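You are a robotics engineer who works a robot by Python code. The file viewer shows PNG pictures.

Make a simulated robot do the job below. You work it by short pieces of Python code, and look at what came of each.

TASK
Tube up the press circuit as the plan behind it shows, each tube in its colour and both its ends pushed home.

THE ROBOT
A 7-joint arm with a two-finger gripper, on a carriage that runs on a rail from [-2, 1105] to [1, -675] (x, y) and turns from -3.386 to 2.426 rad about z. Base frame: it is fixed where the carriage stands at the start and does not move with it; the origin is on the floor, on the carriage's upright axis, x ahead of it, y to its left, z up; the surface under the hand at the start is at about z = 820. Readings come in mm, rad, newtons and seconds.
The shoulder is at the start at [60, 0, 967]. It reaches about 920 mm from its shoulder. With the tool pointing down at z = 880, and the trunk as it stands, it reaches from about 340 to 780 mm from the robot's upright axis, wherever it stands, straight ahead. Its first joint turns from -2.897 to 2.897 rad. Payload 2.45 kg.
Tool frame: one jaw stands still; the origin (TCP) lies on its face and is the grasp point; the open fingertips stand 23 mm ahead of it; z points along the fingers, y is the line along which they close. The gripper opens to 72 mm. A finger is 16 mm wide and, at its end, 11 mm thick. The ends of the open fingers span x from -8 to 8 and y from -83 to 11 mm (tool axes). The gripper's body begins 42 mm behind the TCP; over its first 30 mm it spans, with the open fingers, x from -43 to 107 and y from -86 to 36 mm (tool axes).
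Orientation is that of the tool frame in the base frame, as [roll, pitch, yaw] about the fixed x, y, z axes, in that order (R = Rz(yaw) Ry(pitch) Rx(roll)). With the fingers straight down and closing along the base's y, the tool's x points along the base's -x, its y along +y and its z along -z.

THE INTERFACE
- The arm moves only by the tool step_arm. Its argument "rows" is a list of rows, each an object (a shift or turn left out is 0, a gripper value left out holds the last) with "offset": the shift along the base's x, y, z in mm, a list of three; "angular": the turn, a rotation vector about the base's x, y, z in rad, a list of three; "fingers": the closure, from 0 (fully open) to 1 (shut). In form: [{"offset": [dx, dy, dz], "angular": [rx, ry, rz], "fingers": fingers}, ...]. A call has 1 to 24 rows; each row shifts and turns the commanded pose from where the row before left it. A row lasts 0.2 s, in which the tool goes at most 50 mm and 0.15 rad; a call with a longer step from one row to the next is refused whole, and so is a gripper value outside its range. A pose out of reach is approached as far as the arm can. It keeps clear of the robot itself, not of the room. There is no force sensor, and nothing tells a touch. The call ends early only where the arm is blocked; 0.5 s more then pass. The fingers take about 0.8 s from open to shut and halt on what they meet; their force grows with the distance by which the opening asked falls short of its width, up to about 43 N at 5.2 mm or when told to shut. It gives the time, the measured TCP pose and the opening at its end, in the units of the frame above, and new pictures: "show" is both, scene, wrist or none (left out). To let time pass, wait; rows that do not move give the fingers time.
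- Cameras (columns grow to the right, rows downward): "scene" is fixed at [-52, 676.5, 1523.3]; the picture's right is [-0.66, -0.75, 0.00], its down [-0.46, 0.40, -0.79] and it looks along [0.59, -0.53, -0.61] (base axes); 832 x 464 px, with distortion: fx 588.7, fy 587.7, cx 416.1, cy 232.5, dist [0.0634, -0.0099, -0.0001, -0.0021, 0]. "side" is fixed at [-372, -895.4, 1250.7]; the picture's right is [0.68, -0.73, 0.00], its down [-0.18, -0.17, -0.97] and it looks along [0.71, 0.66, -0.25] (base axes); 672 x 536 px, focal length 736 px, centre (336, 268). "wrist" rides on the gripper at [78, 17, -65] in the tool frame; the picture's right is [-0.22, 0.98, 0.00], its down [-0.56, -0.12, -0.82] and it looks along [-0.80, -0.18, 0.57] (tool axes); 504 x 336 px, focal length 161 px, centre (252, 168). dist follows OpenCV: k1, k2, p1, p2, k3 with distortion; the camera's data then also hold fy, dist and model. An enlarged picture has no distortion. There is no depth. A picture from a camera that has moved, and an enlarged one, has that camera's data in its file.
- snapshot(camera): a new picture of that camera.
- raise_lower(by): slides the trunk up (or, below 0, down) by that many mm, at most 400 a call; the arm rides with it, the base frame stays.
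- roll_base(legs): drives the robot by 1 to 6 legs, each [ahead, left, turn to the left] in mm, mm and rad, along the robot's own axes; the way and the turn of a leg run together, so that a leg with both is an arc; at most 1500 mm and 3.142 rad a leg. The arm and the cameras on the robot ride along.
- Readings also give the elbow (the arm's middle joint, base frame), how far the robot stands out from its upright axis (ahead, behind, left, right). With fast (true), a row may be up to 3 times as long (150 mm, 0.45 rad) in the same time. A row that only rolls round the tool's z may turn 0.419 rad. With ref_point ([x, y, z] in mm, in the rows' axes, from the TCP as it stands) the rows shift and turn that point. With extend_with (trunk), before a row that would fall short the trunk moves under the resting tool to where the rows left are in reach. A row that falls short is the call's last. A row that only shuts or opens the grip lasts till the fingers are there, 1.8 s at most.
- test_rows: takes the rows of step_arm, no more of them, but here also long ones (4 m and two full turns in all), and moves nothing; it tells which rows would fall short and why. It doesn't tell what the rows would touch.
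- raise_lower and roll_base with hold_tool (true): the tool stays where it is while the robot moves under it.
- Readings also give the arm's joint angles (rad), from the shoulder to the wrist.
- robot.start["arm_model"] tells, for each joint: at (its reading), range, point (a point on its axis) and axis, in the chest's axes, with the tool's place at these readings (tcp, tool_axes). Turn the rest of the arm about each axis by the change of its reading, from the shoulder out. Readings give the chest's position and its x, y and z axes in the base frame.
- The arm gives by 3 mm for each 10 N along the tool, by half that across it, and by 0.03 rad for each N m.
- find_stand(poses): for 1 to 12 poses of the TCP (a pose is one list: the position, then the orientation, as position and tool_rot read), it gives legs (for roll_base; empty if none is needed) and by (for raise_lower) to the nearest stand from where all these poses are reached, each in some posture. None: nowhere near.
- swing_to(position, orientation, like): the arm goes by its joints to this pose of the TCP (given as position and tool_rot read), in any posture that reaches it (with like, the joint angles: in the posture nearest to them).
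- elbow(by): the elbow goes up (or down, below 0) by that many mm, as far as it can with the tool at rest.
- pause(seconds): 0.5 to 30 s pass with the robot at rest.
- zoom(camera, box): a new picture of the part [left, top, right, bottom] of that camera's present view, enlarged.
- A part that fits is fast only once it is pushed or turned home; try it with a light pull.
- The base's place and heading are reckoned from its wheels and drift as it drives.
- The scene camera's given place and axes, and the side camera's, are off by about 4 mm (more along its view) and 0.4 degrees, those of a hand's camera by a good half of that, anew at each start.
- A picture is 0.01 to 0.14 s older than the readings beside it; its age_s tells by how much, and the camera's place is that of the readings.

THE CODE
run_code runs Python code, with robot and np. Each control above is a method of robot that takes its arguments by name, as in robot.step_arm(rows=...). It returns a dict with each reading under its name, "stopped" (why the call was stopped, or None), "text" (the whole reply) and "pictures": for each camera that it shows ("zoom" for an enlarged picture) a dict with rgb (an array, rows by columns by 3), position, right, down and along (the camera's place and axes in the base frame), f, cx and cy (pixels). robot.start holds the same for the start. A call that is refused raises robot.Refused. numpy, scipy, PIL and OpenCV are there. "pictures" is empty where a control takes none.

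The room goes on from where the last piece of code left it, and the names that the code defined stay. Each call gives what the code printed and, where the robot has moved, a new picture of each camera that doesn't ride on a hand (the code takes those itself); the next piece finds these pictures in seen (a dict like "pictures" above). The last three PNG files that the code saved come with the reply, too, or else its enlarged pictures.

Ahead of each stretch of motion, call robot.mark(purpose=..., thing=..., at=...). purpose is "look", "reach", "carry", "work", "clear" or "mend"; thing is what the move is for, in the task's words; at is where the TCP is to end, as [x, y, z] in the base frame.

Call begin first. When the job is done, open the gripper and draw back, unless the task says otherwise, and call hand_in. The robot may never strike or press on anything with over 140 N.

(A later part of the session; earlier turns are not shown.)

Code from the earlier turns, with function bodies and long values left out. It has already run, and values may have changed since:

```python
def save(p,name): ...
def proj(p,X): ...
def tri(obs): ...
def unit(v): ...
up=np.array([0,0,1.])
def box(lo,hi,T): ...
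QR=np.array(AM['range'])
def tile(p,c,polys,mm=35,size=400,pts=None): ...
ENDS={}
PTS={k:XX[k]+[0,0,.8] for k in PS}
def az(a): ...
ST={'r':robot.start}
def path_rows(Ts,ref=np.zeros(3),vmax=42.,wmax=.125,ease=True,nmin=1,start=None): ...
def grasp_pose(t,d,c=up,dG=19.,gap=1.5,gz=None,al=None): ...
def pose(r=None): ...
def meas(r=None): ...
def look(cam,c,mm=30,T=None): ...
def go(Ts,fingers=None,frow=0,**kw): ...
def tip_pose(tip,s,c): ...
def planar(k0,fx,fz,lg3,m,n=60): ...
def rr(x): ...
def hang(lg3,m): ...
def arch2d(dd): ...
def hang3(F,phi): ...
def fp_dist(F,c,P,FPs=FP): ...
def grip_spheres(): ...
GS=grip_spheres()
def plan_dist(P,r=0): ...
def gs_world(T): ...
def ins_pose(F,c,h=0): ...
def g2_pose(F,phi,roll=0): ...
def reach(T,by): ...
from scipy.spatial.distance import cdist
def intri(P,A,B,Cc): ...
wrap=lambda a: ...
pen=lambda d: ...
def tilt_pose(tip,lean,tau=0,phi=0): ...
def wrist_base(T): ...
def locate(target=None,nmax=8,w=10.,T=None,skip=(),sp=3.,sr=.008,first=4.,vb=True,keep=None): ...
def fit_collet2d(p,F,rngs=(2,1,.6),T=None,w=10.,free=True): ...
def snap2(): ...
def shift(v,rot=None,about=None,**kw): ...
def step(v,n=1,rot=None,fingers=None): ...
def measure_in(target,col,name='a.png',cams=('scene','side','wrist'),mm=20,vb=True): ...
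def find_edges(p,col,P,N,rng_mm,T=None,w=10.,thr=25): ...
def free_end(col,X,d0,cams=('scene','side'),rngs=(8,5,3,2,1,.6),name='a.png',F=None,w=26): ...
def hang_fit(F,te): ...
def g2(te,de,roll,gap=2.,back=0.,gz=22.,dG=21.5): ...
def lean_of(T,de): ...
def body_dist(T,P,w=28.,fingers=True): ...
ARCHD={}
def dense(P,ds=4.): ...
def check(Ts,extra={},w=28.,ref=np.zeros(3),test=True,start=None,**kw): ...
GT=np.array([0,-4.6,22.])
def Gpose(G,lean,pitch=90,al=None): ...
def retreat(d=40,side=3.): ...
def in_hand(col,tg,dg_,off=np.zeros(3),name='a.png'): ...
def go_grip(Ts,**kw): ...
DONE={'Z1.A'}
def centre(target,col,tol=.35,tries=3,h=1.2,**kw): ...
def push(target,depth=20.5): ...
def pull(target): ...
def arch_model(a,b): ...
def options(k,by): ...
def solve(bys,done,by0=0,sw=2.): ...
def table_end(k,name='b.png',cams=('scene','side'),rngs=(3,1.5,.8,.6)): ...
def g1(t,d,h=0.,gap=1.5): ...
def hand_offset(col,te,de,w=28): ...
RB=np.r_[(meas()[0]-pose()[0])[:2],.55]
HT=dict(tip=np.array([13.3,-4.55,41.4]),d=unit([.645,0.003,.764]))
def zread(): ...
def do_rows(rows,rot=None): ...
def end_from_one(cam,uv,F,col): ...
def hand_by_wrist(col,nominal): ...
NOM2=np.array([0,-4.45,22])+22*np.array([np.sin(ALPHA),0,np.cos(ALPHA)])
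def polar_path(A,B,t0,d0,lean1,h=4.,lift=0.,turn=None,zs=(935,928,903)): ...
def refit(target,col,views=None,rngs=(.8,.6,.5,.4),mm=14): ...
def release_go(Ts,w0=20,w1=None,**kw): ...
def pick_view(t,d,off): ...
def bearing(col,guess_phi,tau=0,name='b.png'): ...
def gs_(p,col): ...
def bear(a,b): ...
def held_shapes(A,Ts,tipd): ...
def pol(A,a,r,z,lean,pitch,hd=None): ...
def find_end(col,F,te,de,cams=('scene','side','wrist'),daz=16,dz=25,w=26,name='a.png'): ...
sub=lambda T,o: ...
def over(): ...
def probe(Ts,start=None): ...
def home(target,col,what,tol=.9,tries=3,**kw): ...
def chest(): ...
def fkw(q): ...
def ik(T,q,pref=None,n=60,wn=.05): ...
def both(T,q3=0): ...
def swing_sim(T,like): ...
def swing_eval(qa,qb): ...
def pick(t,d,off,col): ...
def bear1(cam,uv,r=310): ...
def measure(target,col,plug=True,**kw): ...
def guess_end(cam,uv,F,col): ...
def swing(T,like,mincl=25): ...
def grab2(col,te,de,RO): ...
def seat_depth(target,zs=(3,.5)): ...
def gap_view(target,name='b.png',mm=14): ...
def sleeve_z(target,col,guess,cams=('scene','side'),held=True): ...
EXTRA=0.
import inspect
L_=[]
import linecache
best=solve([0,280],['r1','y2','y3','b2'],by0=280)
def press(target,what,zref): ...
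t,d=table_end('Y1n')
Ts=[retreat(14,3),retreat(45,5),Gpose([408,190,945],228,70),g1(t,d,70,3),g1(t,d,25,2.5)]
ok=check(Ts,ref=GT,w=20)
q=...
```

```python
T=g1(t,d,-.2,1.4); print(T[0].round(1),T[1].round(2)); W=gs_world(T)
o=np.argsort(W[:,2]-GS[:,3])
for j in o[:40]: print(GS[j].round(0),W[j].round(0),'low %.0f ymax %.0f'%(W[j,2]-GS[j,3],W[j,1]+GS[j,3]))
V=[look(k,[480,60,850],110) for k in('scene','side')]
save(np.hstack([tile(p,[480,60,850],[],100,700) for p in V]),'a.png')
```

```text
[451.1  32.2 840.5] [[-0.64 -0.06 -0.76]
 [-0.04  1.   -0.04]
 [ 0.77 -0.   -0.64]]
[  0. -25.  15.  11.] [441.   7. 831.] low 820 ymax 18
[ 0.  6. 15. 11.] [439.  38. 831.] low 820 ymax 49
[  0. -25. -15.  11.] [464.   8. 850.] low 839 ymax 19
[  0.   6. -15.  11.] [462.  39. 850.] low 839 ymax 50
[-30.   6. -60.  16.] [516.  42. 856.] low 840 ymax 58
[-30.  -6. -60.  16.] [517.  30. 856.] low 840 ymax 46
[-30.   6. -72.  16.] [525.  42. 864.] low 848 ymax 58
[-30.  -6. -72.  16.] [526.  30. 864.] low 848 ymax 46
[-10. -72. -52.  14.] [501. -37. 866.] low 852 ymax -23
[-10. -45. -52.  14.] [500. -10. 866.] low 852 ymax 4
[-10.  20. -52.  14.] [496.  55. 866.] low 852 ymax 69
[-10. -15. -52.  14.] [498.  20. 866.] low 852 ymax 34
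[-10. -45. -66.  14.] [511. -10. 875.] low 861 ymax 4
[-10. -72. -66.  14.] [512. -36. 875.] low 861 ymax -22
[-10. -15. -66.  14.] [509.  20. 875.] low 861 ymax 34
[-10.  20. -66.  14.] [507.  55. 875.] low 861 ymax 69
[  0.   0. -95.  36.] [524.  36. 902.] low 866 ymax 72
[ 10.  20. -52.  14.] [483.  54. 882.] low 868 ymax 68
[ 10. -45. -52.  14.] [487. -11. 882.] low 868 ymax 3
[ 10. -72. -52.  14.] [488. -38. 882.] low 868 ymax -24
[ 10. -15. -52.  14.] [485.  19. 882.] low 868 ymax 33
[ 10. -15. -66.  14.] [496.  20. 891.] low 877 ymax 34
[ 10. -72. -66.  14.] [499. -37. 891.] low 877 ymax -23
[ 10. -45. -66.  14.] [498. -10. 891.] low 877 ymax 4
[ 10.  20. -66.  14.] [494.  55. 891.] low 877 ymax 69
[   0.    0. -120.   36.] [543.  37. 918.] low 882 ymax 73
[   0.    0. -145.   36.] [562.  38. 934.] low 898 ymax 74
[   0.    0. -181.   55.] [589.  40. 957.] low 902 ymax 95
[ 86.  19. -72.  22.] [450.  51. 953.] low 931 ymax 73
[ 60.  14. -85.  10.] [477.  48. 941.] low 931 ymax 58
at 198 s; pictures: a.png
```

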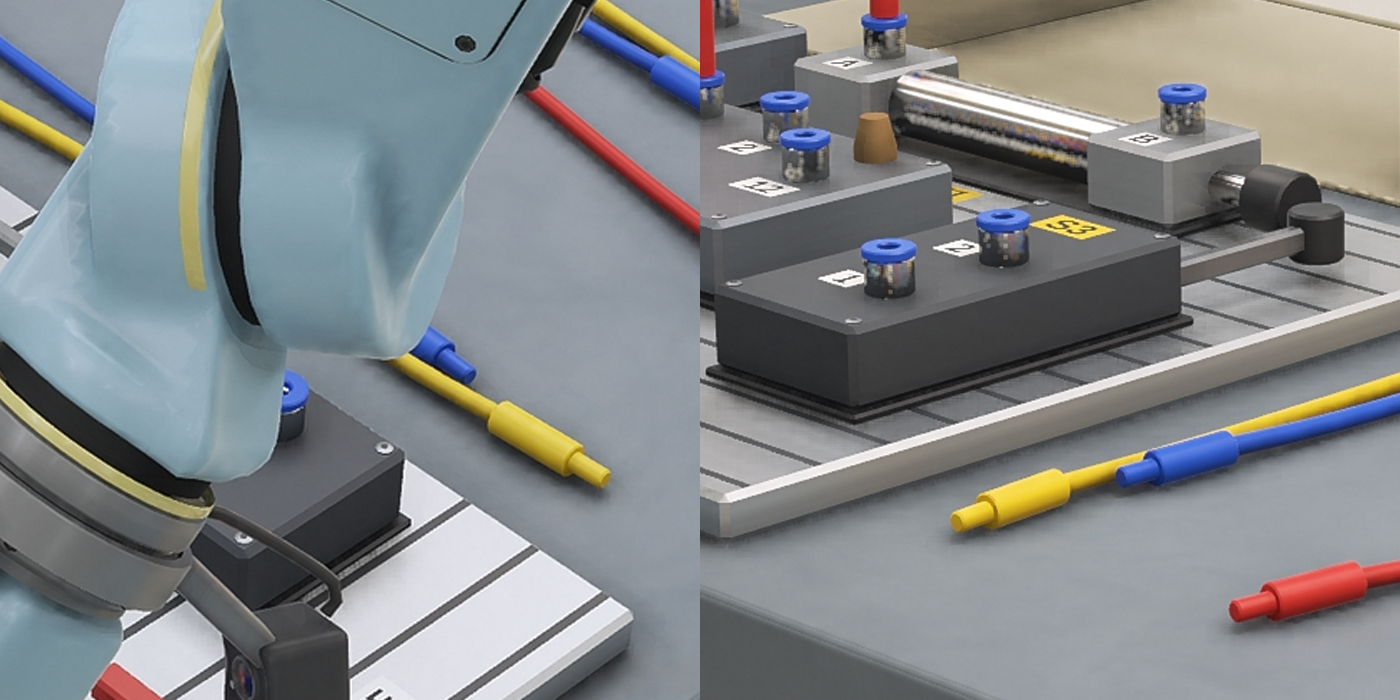

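```python
def tile_uv(p,c,mm,size,q):
    uv=proj(p,c)[0]; h=mm*p['f']/((np.array(c)-p['position'])@p['along']); k=size/(2*h); return (np.array(q,float)-size/2)/k+uv
Xc,e=tri([(V[0],tile_uv(V[0],[480,60,850],100,700,(404,450))),(V[1],tile_uv(V[1],[480,60,850],100,700,(150,336)))]); print('S3 corner',Xc.round(1),e)
Xp,e=tri([(V[0],tile_uv(V[0],[480,60,850],100,700,(632,613))),(V[1],tile_uv(V[1],[480,60,850],100,700,(22,503)))]); print('plate corner',Xp.round(1),e)
if ok and Xc[1]>75:
    robot.mark(purpose='clear',thing='blue tube in P.2',at=Ts[1][0].round(0).tolist())
    robot.mark(purpose='reach',thing='yellow tube on the bench',at=g1(t,d)[0].round(0).tolist())
    release_go(Ts,20,ref=GT)
    t,d=table_end('Y1n',None); off=hand_offset('Y',t,d,20); pick_view(t,d,off)
```

```text
S3 corner [431.9  89.4 859.5] [1.0067590090324035, 1.0067590090327612]
plate corner [366.9  66.5 831.3] [0.5588502035444417, 0.5588502035443476]
t 202.5 pos [449.4  34.1 866.5] w 20.1 q [0.21, 0.89, -0.3, 1.56, -0.75, 1.8, -1.04] err [-1.7  0.8  0.8] [ 0.006 -0.002 -0.004] 
Y1n [412.5  23.6 824.3] [-0.999 -0.054 -0.001] [56, 63] 0.17 moved [ 0.  0. -0.]
hand offset [1.   0.41 0.07] [42] 0.24
at 203 s; pictures: scene, side, a.png
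```

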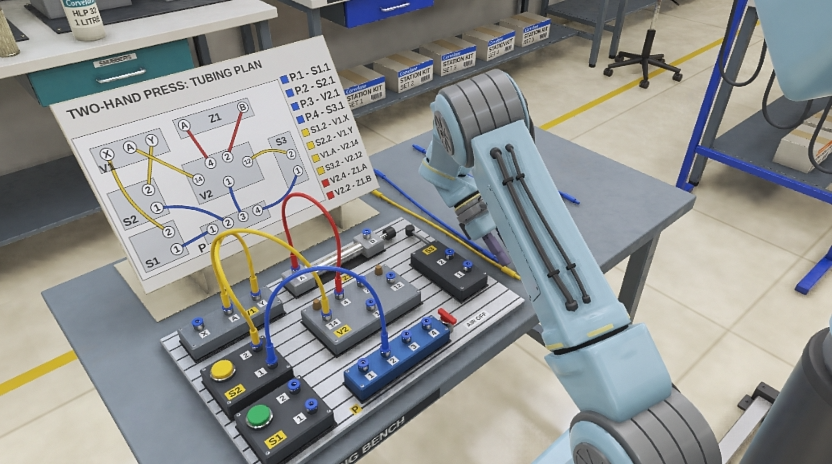

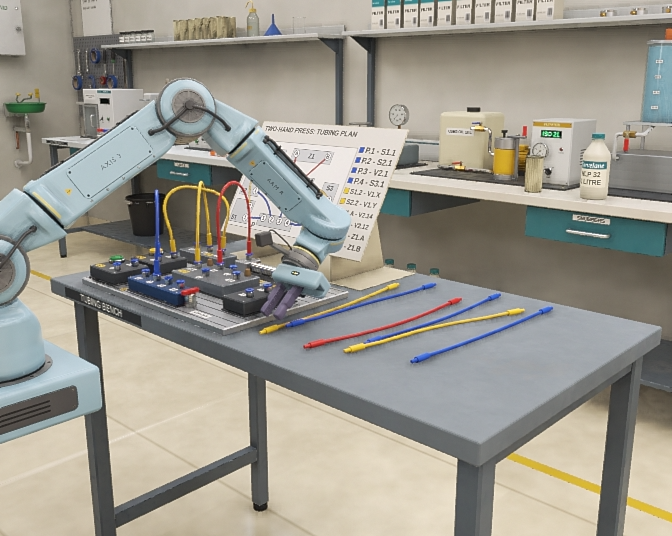

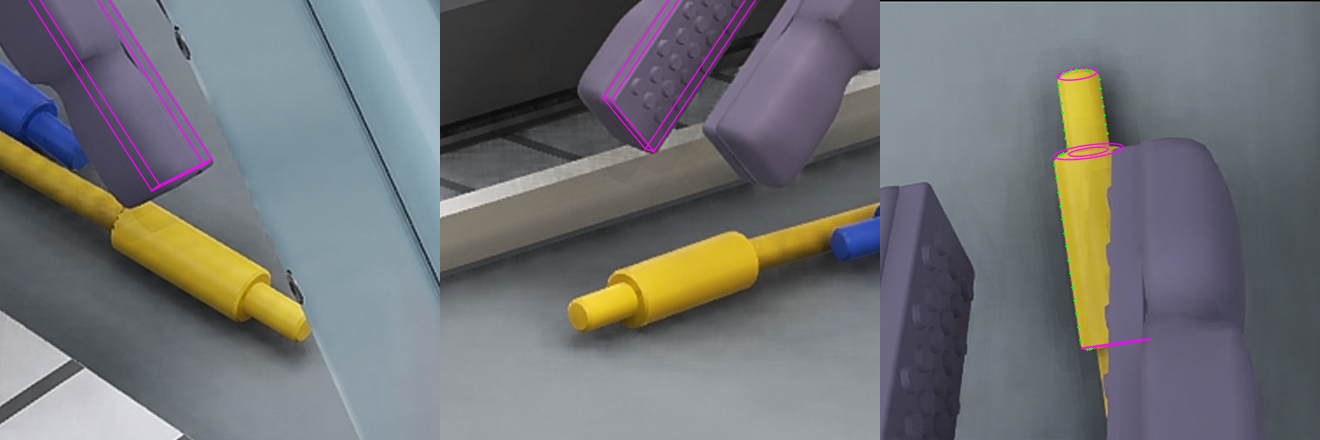

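```python
t2,d2,ok=pick(t,d,off,'Y'); F=PTS['S1.2']
Ts=[tilt_pose([422,22,880],183,77,3),tilt_pose([445,5,1005],184,62,8),tilt_pose([440,-10,1110],186,52,42),tilt_pose([436,45,1140],182,36,52),tilt_pose([436,170,1135],176,14,45),tilt_pose([432,440,1095],160,6,45)]
ok2=check(Ts,w=9,ref=HT['tip'])
check([tilt_pose(F+[-8,12,110],155,3,45),tilt_pose(F+[-1,1,35],155),tilt_pose(F+[0,0,-12],155)],w=20,ref=HT['tip'],start=Ts[-1],test=False)
check([tilt_pose(F+[-8,12,110],170,3,45),tilt_pose(F+[-1,1,35],170),tilt_pose(F+[0,0,-12],170)],w=20,ref=HT['tip'],start=Ts[-1],test=False)
if ok and ok2:
    robot.mark(purpose='carry',thing='yellow tube, first end, to S1.2',at=tilt_pose(F,160)[0].round(0).tolist())
    go(Ts,ref=HT['tip'])
```

```text
t 204.2 pos [451.6  30.3 841.7] w 8.7 q [0.22, 0.93, -0.3, 1.55, -0.72, 1.74, -1.0] err [ 1.4 -1.5  1.3] [ 0.002 -0.002  0.001] 
in hand [13.17 -4.72 40.92] [0.643 0.    0.766] [38] 0.29
23 rows; plan 120; lowest 840; 
every row is in reach
7 rows; plan 296; lowest 881; 
7 rows; plan 299; lowest 881; 
t 209.3 pos [ 419.3  453.8 1133.7] w 8.7 q [-0.04, 0.0, 0.7, 1.99, -1.06, 1.2, 1.08] err [-2.   0.9 -1.2] [ 0.003 -0.002 -0.   ]
at 210 s; pictures: scene, side, c.png
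```

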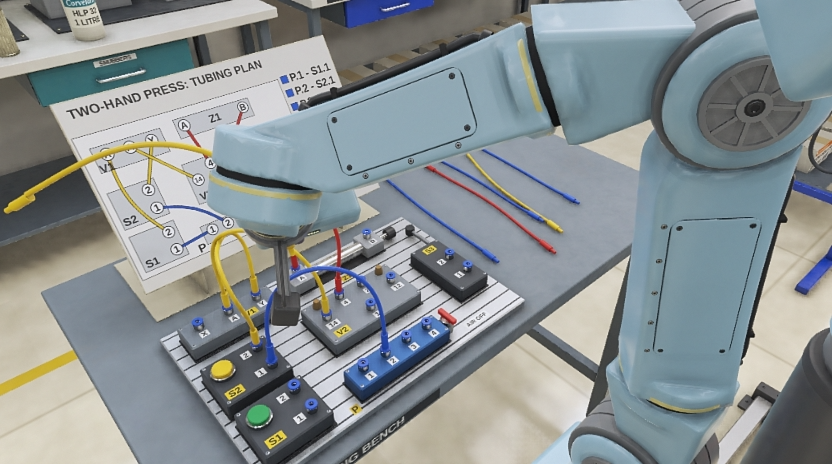

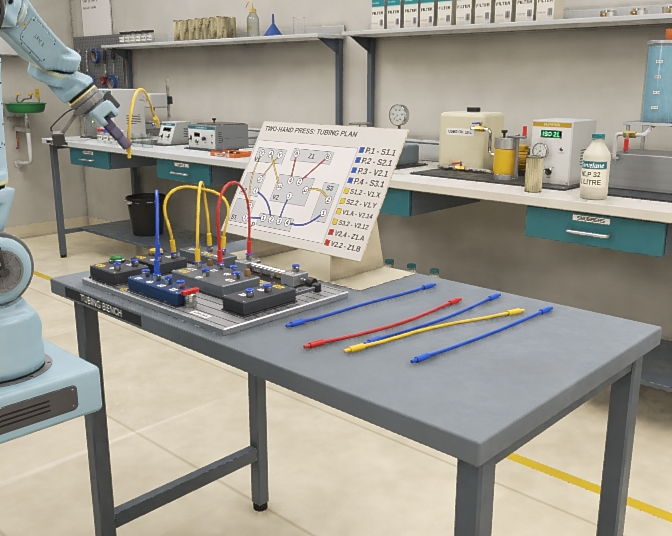

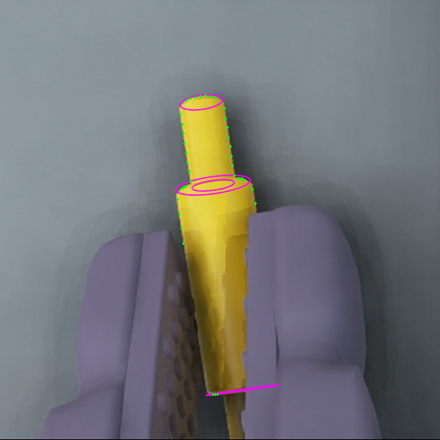

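```python
ph,X=bear((5,211),(160,125))
H=hang3(F,ph); print('plan',plan_dist(H).round(0),{k:cdist(dense(H),dense(v)).min().round(0) for k,v in ARCHD.items()})
Ts=[tilt_pose(F+[-6,0,110],160,3,45),tilt_pose(F+[-1,0,35],160),tilt_pose(F+[0,0,4],160)]
if 25<ph<80 and check(Ts,w=9,ref=HT['tip'],vmax=40) and probe(Ts+[tilt_pose(F-[0,0,21],160)]):
    go(Ts,ref=HT['tip'],vmax=40); t2,d2=measure('S1.2','Y')
```

```text
end [ 649.  656. 1140.] gap 1.2 bearing 45 r 307
plan 163.0 {'r1': np.float64(188.0), 'y2': np.float64(69.0), 'y3': np.float64(138.0), 'b2': np.float64(42.0)}
7 rows; plan 301; lowest 897; 
every row is in reach
every row is in reach
t 211.6 pos [425.  472.4 919.7] w 8.7 q [-0.26, 0.42, 0.61, 2.34, -1.78, 1.0, 2.17] err [-1.9 -0.6  0.5] [0.001 0.002 0.001] 
locate: shift [-1.92 -1.14  0.52] turn [-0.001   0.0028  0.0007] sd [0.09 0.09 0.1 ] | S1.2:4.0 S1.1:1.9 P.1:4.3 P.2:1.0 S2.2:1.0 P.3:0.1 | out ['S2.1', 'V2.14']
tip - S1.2: [-2.53 -0.86  4.78] dir [-0.023  0.005 -1.   ] {'n': [0, 46, 35], 'rms': 0.3, 'sd': [0.05, 0.05, 0.02, 0.0, 0.0]} 
  in hand [13.44 -4.6  40.32] [ 0.659 -0.001  0.752] change [-0.51  0.31  0.29]
at 216 s; pictures: scene, side, a.png
```

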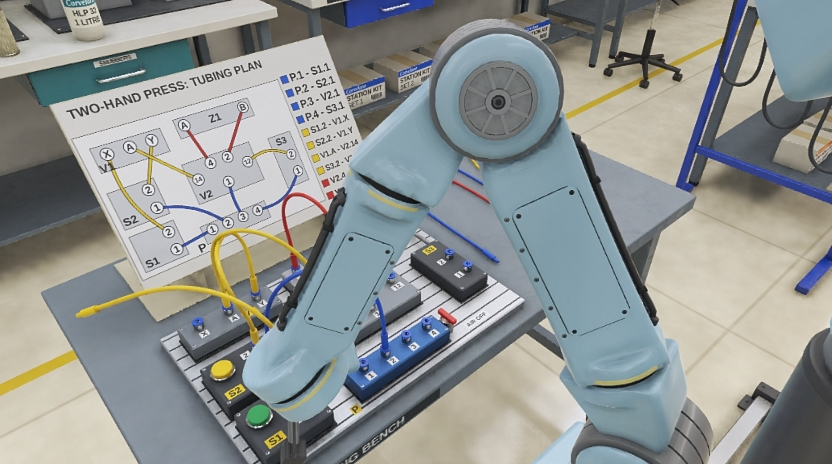

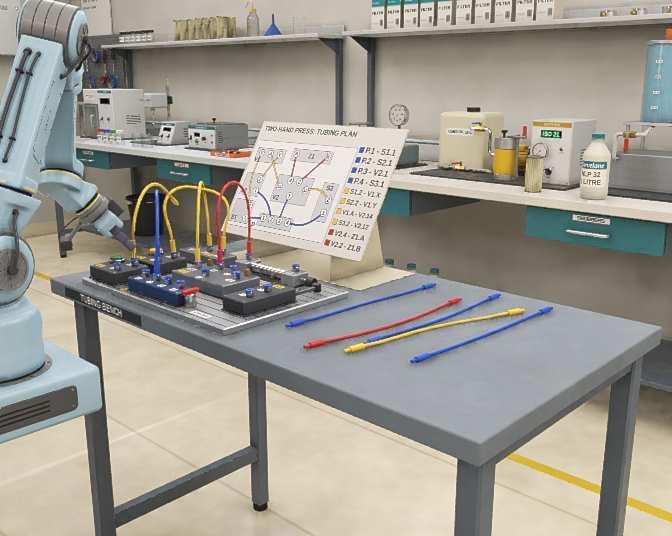

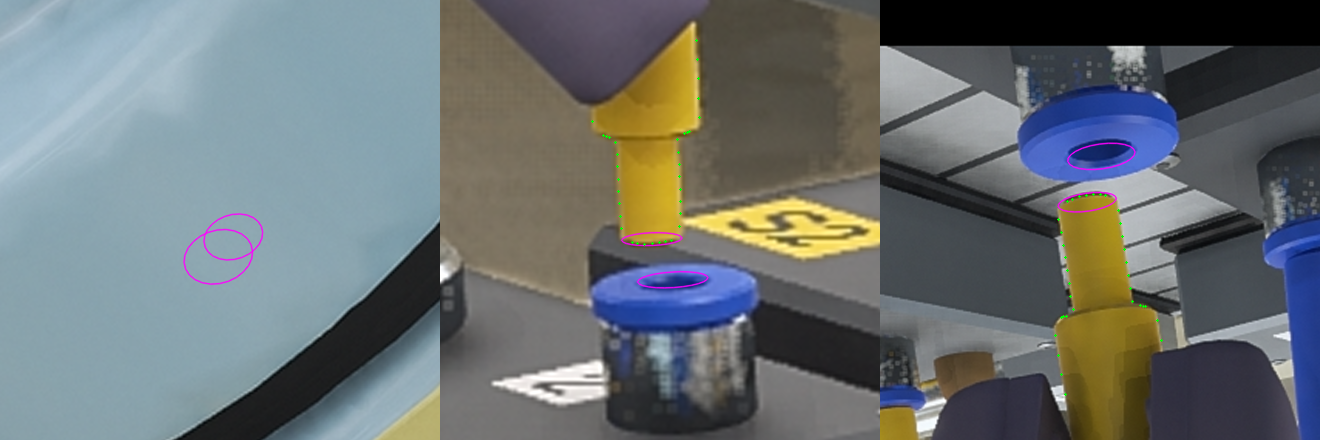

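```python
ok=home('S1.2','Y','the yellow tube end'); print(ok); ST.pop('est',None)
```

```text
t 216.6 pos [426.2 473.4 918.8] w 8.7 q [-0.26, 0.43, 0.61, 2.33, -1.79, 1.0, 2.18] err [-2.8 -0.3  3.1] [0.001 0.002 0.001] 
locate: shift [-1.91 -1.02  0.96] turn [0.0009 0.0018 0.0009] sd [0.07 0.06 0.07] | S1.2:0.2 S1.1:2.1 P.1:1.0 S2.1:3.4 P.2:1.8 S2.2:0.4 P.3:5.0 V2.14:1.7 | out []
tip - S1.2: [-0.42  0.05  1.7 ] dir [-0.024  0.007 -1.   ] {'n': [0, 46, 35], 'rms': 0.32, 'sd': [0.05, 0.05, 0.03, 0.0, 0.0]} 
  in hand [13.49 -4.61 40.33] [ 0.661 -0.002  0.751] change [-0.04  0.   -0.04]
base 2.34
t 217.3 pos [427.3 472.8 910.7] w 8.7 q [-0.26, 0.44, 0.6, 2.34, -1.81, 1.01, 2.2] err [-1.9 -0.8  1.2] [0.001 0.001 0.002] 
seated: by readings 4.1, by picture 3.1 (n 28, side 0.01)
t 218.2 pos [426.2 473.2 904.4] w 8.7 q [-0.29, 0.47, 0.59, 2.34, -1.87, 1.04, 2.25] err [-3.  -0.4 10.9] [-0.008 -0.019 -0.002] 
depth by readings 12.4, push lag 8.1
t 218.8 pos [426.5 472.5 904.3] w 8.7 q [-0.27, 0.46, 0.6, 2.34, -1.83, 1.0, 2.22] err [-2.7 -1.1 -3. ] [0.001 0.007 0.001] 
under the pull: rose 0.8, lag 4.9 HOLDS
True
at 221 s; pictures: scene, side, a.png, b.png
```

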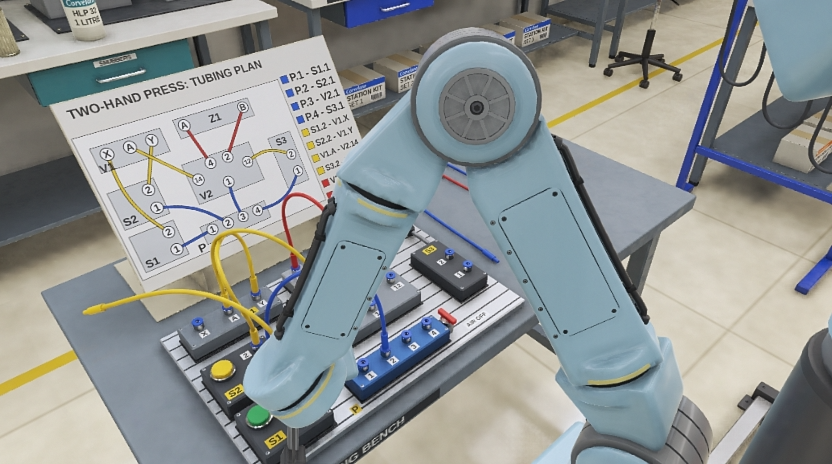

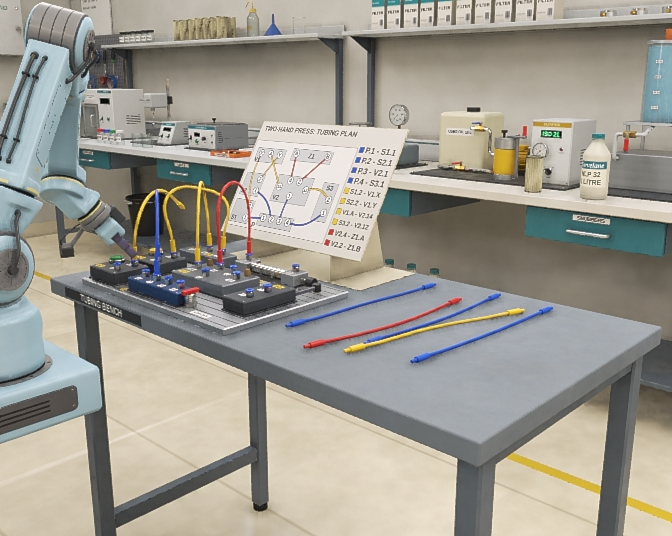

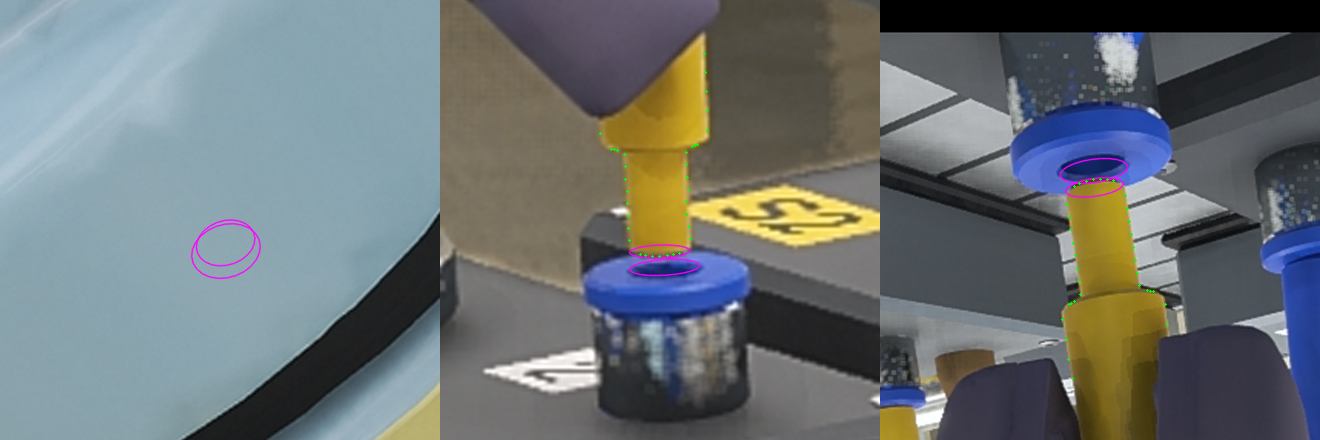

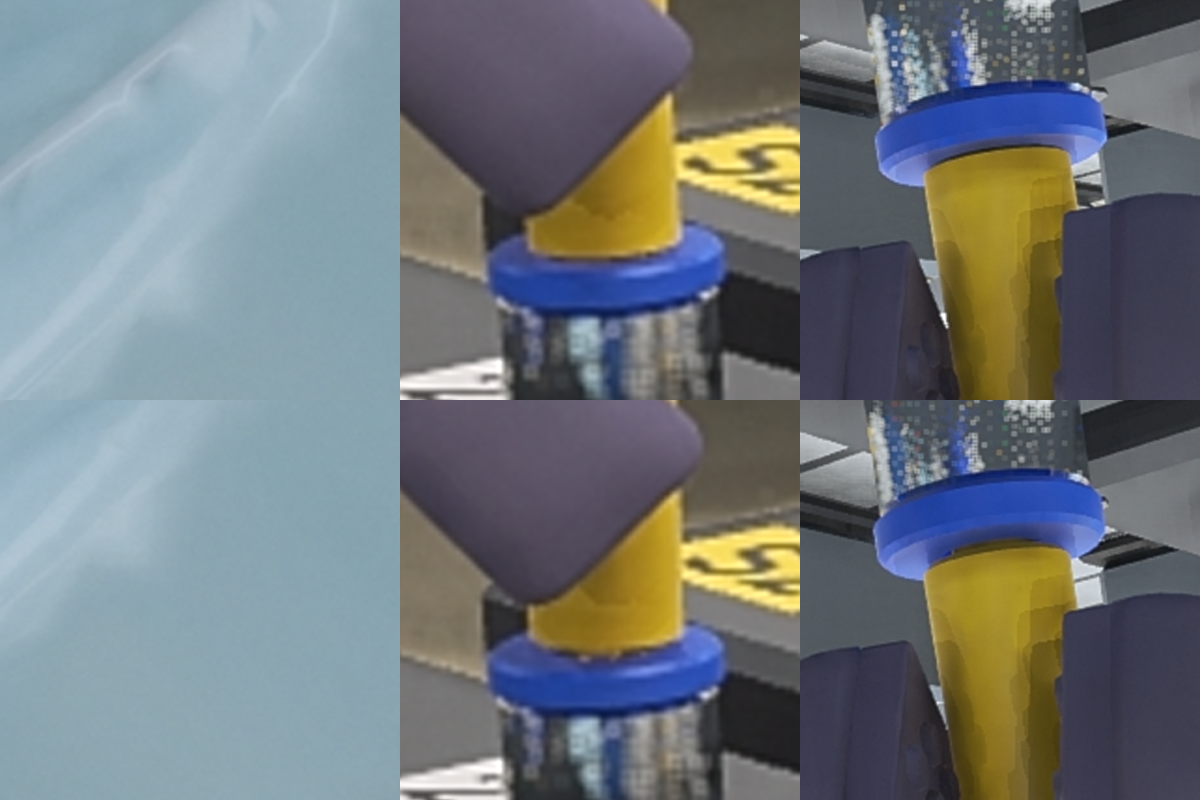

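```python
F=PTS['S1.2']; B=PTS['V1.X']
te,de=guess_end('scene',(84,313),F,'Y'); H=hang_fit(F,te)
print('az',np.degrees(np.arctan2(*(te-F)[[1,0]])).round(0),np.linalg.norm((te-F)[:2]).round(0))
for RO in(-20,0,20):
    T=g2(te,de,RO); print(RO,T[0].round(0),T[1][:,2].round(2),'lean',np.round(lean_of(T,de)),'plan %.0f'%plan_dist(gs_world(T),GS[:,3]))
for lean in(60,75,90,105,120,135):
    T=tip_pose(B-11*up,-up,az(lean)); print(lean,'plan %.0f'%plan_dist(gs_world(T),GS[:,3]),{k:(round(body_dist(T,dense(v),22)[0]),body_dist(T,dense(v),22)[1]) for k,v in ARCHD.items()})
```

```text
guess [688. 630. 936.] az 34 misfit 0.0
[687.5 627.3 936.1] [ 0.727  0.513 -0.457] [57] 0.34
az 34.0 297.0
-20 [667. 610. 968.] [ 0.46  0.05 -0.89] lean 55.0 plan 96
0 [669. 606. 966.] [ 0.32  0.22 -0.92] lean 35.0 plan 93
20 [670. 601. 963.] [ 0.2   0.41 -0.89] lean 15.0 plan 66
60 plan 47 {'r1': (160, 'fix'), 'y2': (81, 'fix'), 'y3': (34, 'fix'), 'b2': (120, 'mov')}
75 plan 65 {'r1': (164, 'fix'), 'y2': (78, 'mov'), 'y3': (39, 'fix'), 'b2': (114, 'mov')}
90 plan 79 {'r1': (168, 'fix'), 'y2': (72, 'body'), 'y3': (41, 'fix'), 'b2': (93, 'body')}
105 plan 91 {'r1': (165, 'mov'), 'y2': (50, 'body'), 'y3': (39, 'mov'), 'b2': (74, 'body')}
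120 plan 93 {'r1': (158, 'mov'), 'y2': (29, 'body'), 'y3': (34, 'mov'), 'b2': (61, 'body')}
135 plan 97 {'r1': (151, 'mov'), 'y2': (17, 'body'), 'y3': (27, 'mov'), 'b2': (47, 'body')}
at 221 s; pictures: a.png
```

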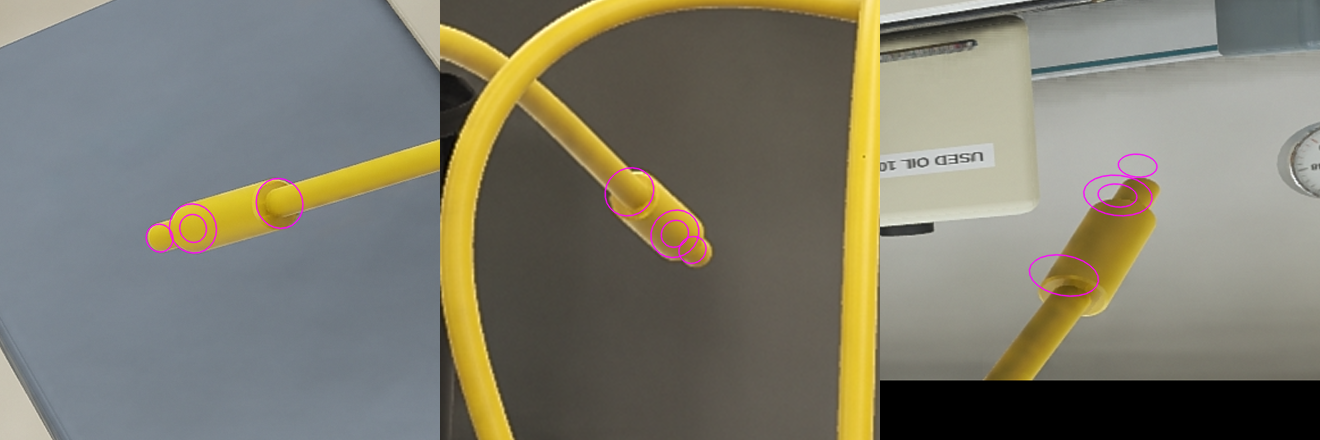

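```python
def simq(Ts,ref=GT,start=None,q=None,every=3):
    _,Tk=path_rows(Ts,ref=ref,start=start); q=np.array(ST['r']['joint angles'] if q is None else q)
    for i,T in enumerate(Tk):
        q,e=ik(T,q)
        if i%every==0 or i==len(Tk)-1: print(i,q.round(2),'%.3f'%e,'D %.0f'%np.linalg.norm(fkw(q)[2][5]-fkw(q)[2][1]))
    return q
RO=-32; Tpre=g2(te,de,RO,back=32,gap=7)
Ts=[retreat(14,3),retreat(45,5),Gpose([470,590,1000],115,68),(Tpre[0]+[-25,25,35],Tpre[1]),Tpre]
ok=check(Ts,{'hang':H[5:-6]},ref=GT,w=26); q=simq(Ts)
probe(Ts+[g2(te,de,RO),Gpose([660,560,950],75,60),Gpose(B+[0,0,25],80,90),Gpose(B+[0,0,-2],80,90)])
```

```text
20 rows; plan 121; lowest 885; hang 17(fix@0%)
every row is in reach
0 [-0.27  0.46  0.59  2.33 -1.82  1.01  2.21] 0.000 D 366
3 [-0.3   0.37  0.68  2.14 -1.4   1.15  1.93] 0.000 D 425
6 [-0.35  0.48  0.67  1.77 -1.2   1.44  1.81] 0.000 D 524
9 [-0.38  0.59  0.64  1.5  -1.11  1.58  1.89] 0.000 D 589
12 [-0.38  0.62  0.61  1.4  -1.1   1.45  2.22] 0.000 D 609
15 [-0.41  0.67  0.55  1.31 -1.13  1.3   2.57] 0.000 D 628
18 [-0.44  0.75  0.47  1.17 -1.19  1.18  2.91] 0.000 D 652
20 [-0.39  0.78  0.46  1.23 -1.2   1.06  3.02] 0.000 D 641
every row is in reach
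at 221 s; pictures: scene, side
```

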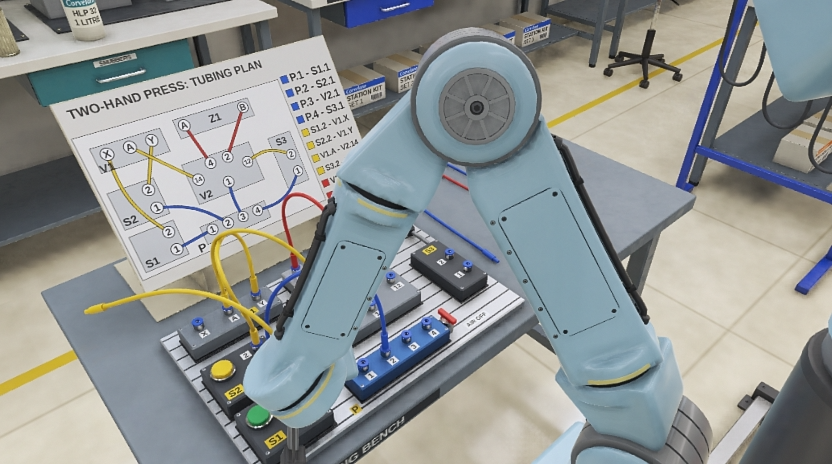

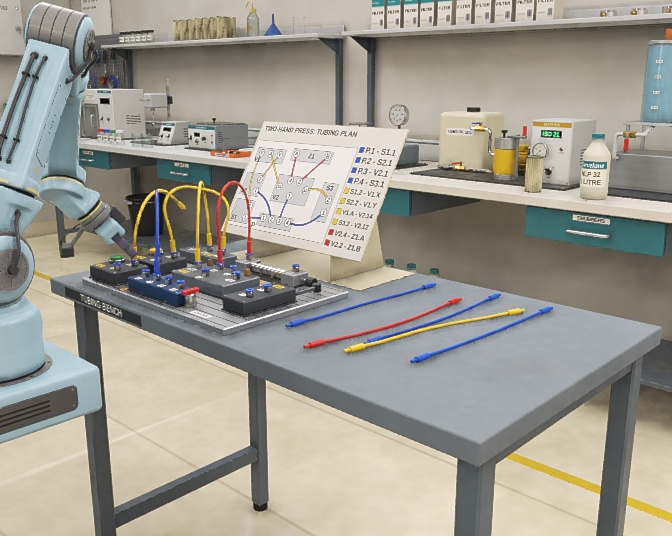

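```python
RO=-40; Tpre=g2(te,de,RO,back=32,gap=7)
Ts=[retreat(14,3),retreat(45,5),Gpose([470,590,995],118,68),(Tpre[0]+[-32,25,25],Tpre[1]),Tpre]
if check(Ts,{'hang':H[5:-6]},ref=GT,w=26):
    robot.mark(purpose='reach',thing='free end of the yellow tube',at=g2(te,de,RO)[0].round(0).tolist())
    release_go(Ts,20,26,ref=GT); te,de=find_end('Y',F,te,de)
```

```text
19 rows; plan 125; lowest 885; hang 17(fix@0%)
every row is in reach
t 226.6 pos [653.5 627.8 995.7] w 26.1 q [-0.53, 0.74, 0.24, 1.28, -1.15, 0.96, 3.01] err [-0.9  1.2 -0.4] [ 0.001 -0.001  0.001] 
coarse [701. 605. 934.] score 17.8
free end [702.8 602.6 931.4] [ 0.792  0.323 -0.517] pitch 31 heading 22 az 28.0 r 297 {'n': [21, 43, 34], 'rms': 1.18, 'sd': [0.11, 0.1, 0.13, 0.0, 0.0]}
at 227 s; pictures: scene, side, a.png
```

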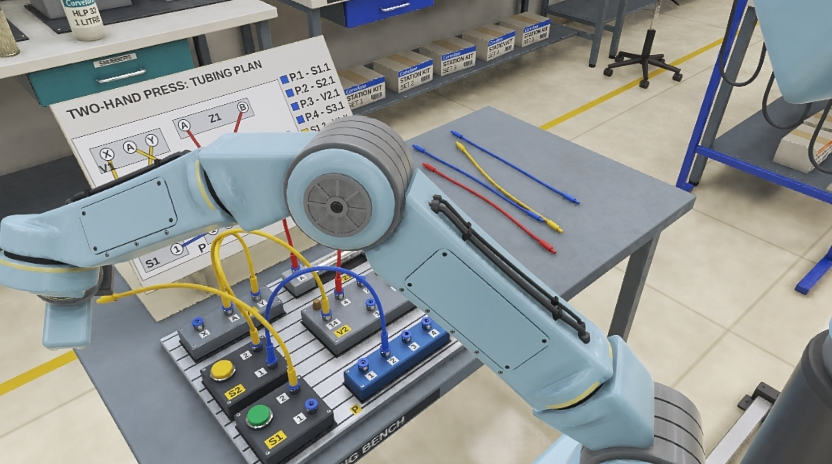

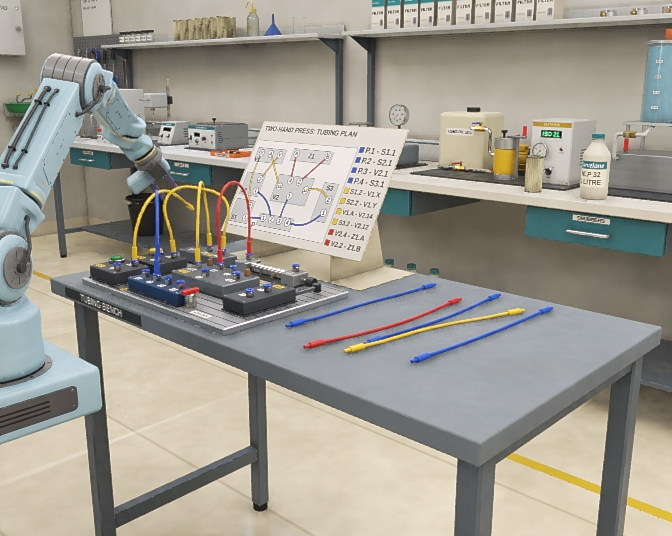

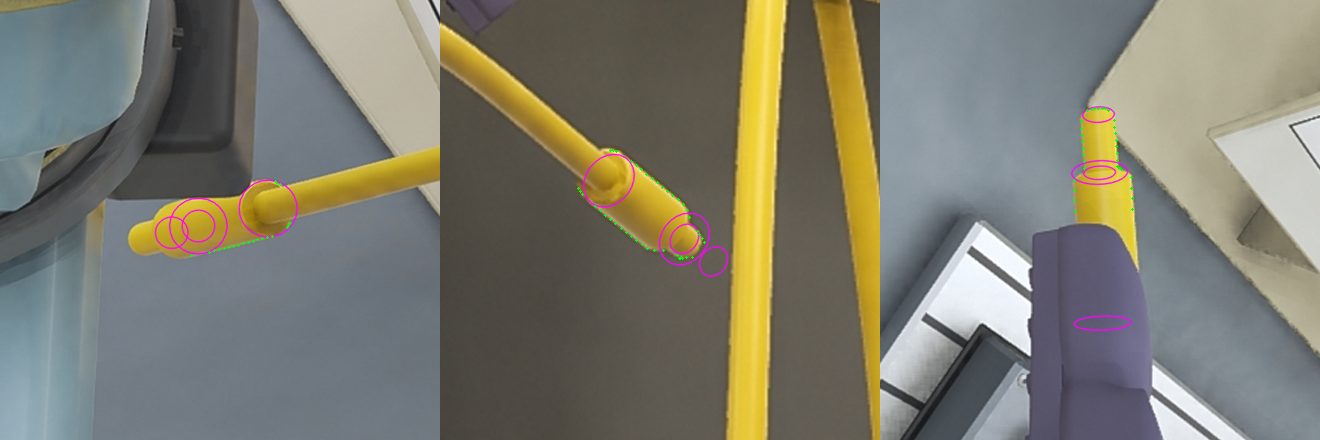

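```python
V=[look(k,te-de*20,45) for k in('scene','side')]
Xt,e=tri([(V[0],tile_uv(V[0],te-de*20,40,440,(141,240))),(V[1],tile_uv(V[1],te-de*20,40,440,(252,246)))]); print(Xt,e)
d0=az(30)*np.cos(np.radians(27))-up*np.sin(np.radians(27))
te,de=free_end('Y',Xt,d0,F=F,cams=('scene','side','wrist'),rngs=(3,2,1,.6)); H=hang_fit(F,te)
for RO in(-40,-48,-55):
    print(RO); Ts=[g2(te,de,RO,gap=5,back=21,dG=22),g2(te,de,RO,gap=1.8,dG=22)]; simq(Ts,every=9); probe(Ts)
```

```text
[701.77558363 607.71576968 933.53225546] [0.14942661038845528, 0.14942661038841643]
free end [702.9 602.5 931.1] [ 0.791  0.323 -0.52 ] pitch 31 heading 22 az 28.0 r 297 {'n': [20, 43, 34], 'rms': 1.03, 'sd': [0.11, 0.1, 0.14, 0.01, 0.0]}
-40
0 [-0.53  0.74  0.24  1.28 -1.14  0.96  3.  ] 0.000 D 634
4 [-0.54  0.85  0.17  1.14 -1.12  1.15  3.  ] 0.000 D 657
every row is in reach
-48
0 [-0.53  0.74  0.24  1.28 -1.14  0.96  3.  ] 0.000 D 634
4 [-0.58  0.85  0.13  1.17 -1.21  1.14  2.99] 0.000 D 652
every row is in reach
-55
0 [-0.53  0.74  0.24  1.28 -1.14  0.96  3.  ] 0.000 D 634
4 [-0.62  0.85  0.09  1.2  -1.28  1.13  2.98] 0.000 D 647
every row is in reach
at 227 s; pictures: scene, side, a.png
```

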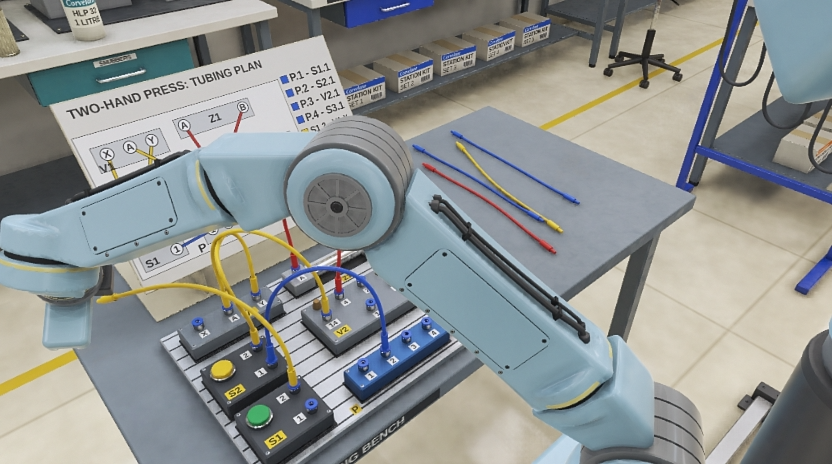

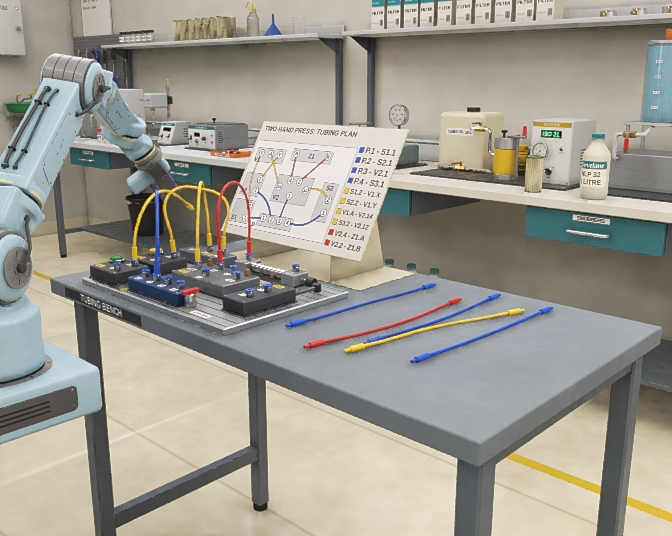

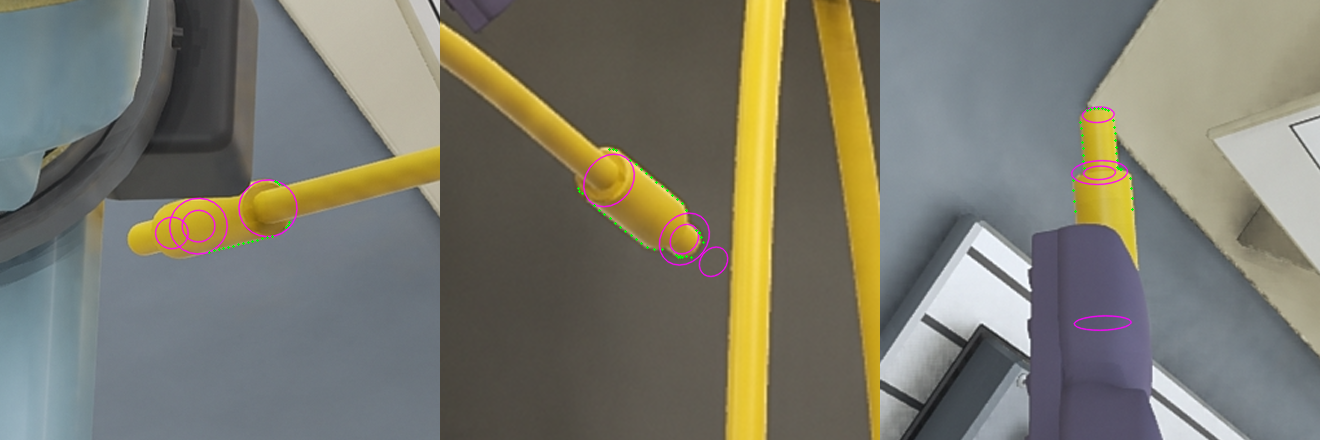

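```python
te,de=free_end('Y',Xt,d0,F=F,cams=('scene','side'),rngs=(3,2,1,.6),name='b.png'); H=hang_fit(F,te)
off=hand_offset('Y',te,de,26); print(meas()[0]-pose()[0],RB)
T=pose(); c=T[0]+T[1]@[0,0,10]; V=[look(k,c,38) for k in('scene','side')]
save(np.hstack([tile(p,c,box((-7.7,.9,-31),(7.7,3,23),T),38,440) for p in V]+[ST['ho']]),'a.png')
```

```text
free end [700.  606.7 934.3] [ 0.767  0.43  -0.476] pitch 28 heading 29 az 29.0 r 297 {'n': [20, 58], 'rms': 0.58, 'sd': [0.11, 0.1, 0.07, 0.01, 0.0]}
hand offset [-1.42  1.38 -1.12] [40] 0.27
[-0.90159163  1.22986327 -0.42735833] [-1.15975894 -0.53771016  0.55      ]
at 227 s; pictures: b.png, a.png
```

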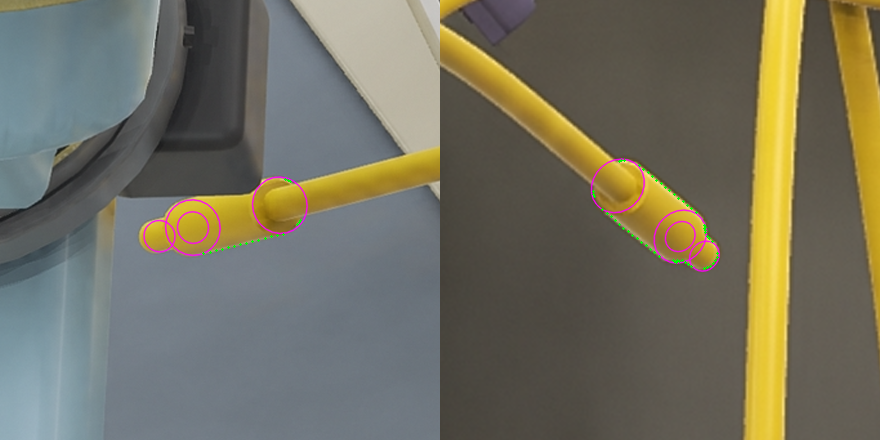

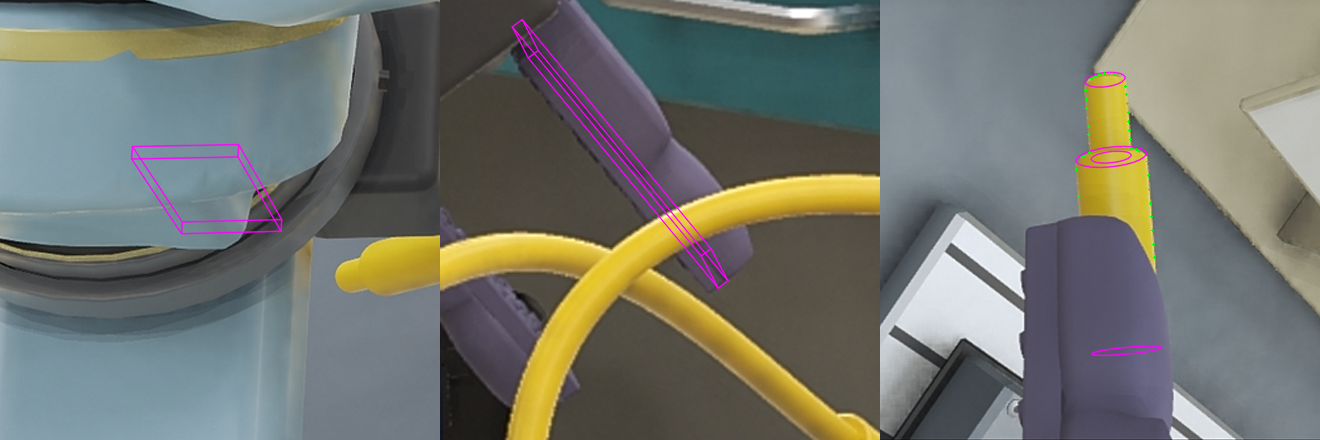

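```python
RO=-45; tc=te-off
Tg=[g2(tc,de,RO,gap=7,back=31,dG=22),g2(tc,de,RO,gap=5,back=19,dG=22),g2(tc,de,RO,gap=1.8,dG=22)]
_,Tf=path_rows(Tg,ref=GT,vmax=6); print([round(body_dist(T,dense(H[5:]-off),26)[0]) for T in Tf])
if check(Tg,ref=GT,w=26,vmax=24):
    go_grip(Tg,vmax=24,ref=GT); t2,d2,ok=hand_by_wrist('Y',NOM2); A=F; F=B
    Ts=polar_path(A,F,t2,d2,85,h=4.5)
    print(ok,check(Ts,w=9,ref=HT['tip']),probe(Ts+[tilt_pose(F-[0,0,21],85)])); simq(Ts,ref=HT['tip'])
    for P,c in held_shapes(A,Ts,(HT['tip'],HT['d'])): print(round(c,2),{k:cdist(dense(P),dense(v)).min().round(0) for k,v in ARCHD.items()})
```

```text
[34, 32, 28, 24, 22, 17, 12, 8, 5, 5, 4]
4 rows; plan 81; lowest 946; 
every row is in reach
t 228.5 pos [674.4 597.6 967.2] w 8.6 q [-0.63, 0.78, -0.0, 1.28, -1.04, 0.89, 3.01] err [-0.9  1.1  0.2] [-0.001 -0.001  0.002] 
in hand [14.32 -3.35 39.32] [ 0.643 -0.002  0.766] [44] 0.3
11 rows; plan 77; lowest 897; 
every row is in reach
every row is in reach
True True True
0 [-0.63  0.79 -0.    1.28 -1.04  0.89  3.  ] 0.000 D 633
3 [-0.6   0.87  0.02  1.05 -1.    1.3   2.52] 0.000 D 671
6 [-0.61  1.   -0.04  0.76 -1.07  1.8   1.98] 0.000 D 707
9 [-0.61  1.08 -0.13  0.68 -1.18  2.13  1.52] 0.000 D 715
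11 [-0.6   1.09 -0.11  0.8  -1.16  2.07  1.53] 0.000 D 703
0.0 {'r1': np.float64(183.0), 'y2': np.float64(46.0), 'y3': np.float64(92.0), 'b2': np.float64(31.0)}
0.0 {'r1': np.float64(179.0), 'y2': np.float64(40.0), 'y3': np.float64(78.0), 'b2': np.float64(28.0)}
0.0 {'r1': np.float64(173.0), 'y2': np.float64(34.0), 'y3': np.float64(52.0), 'b2': np.float64(27.0)}
0.0 {'r1': np.float64(173.0), 'y2': np.float64(29.0), 'y3': np.float64(48.0), 'b2': np.float64(26.0)}
at 229 s; pictures: scene, side, c.png
```

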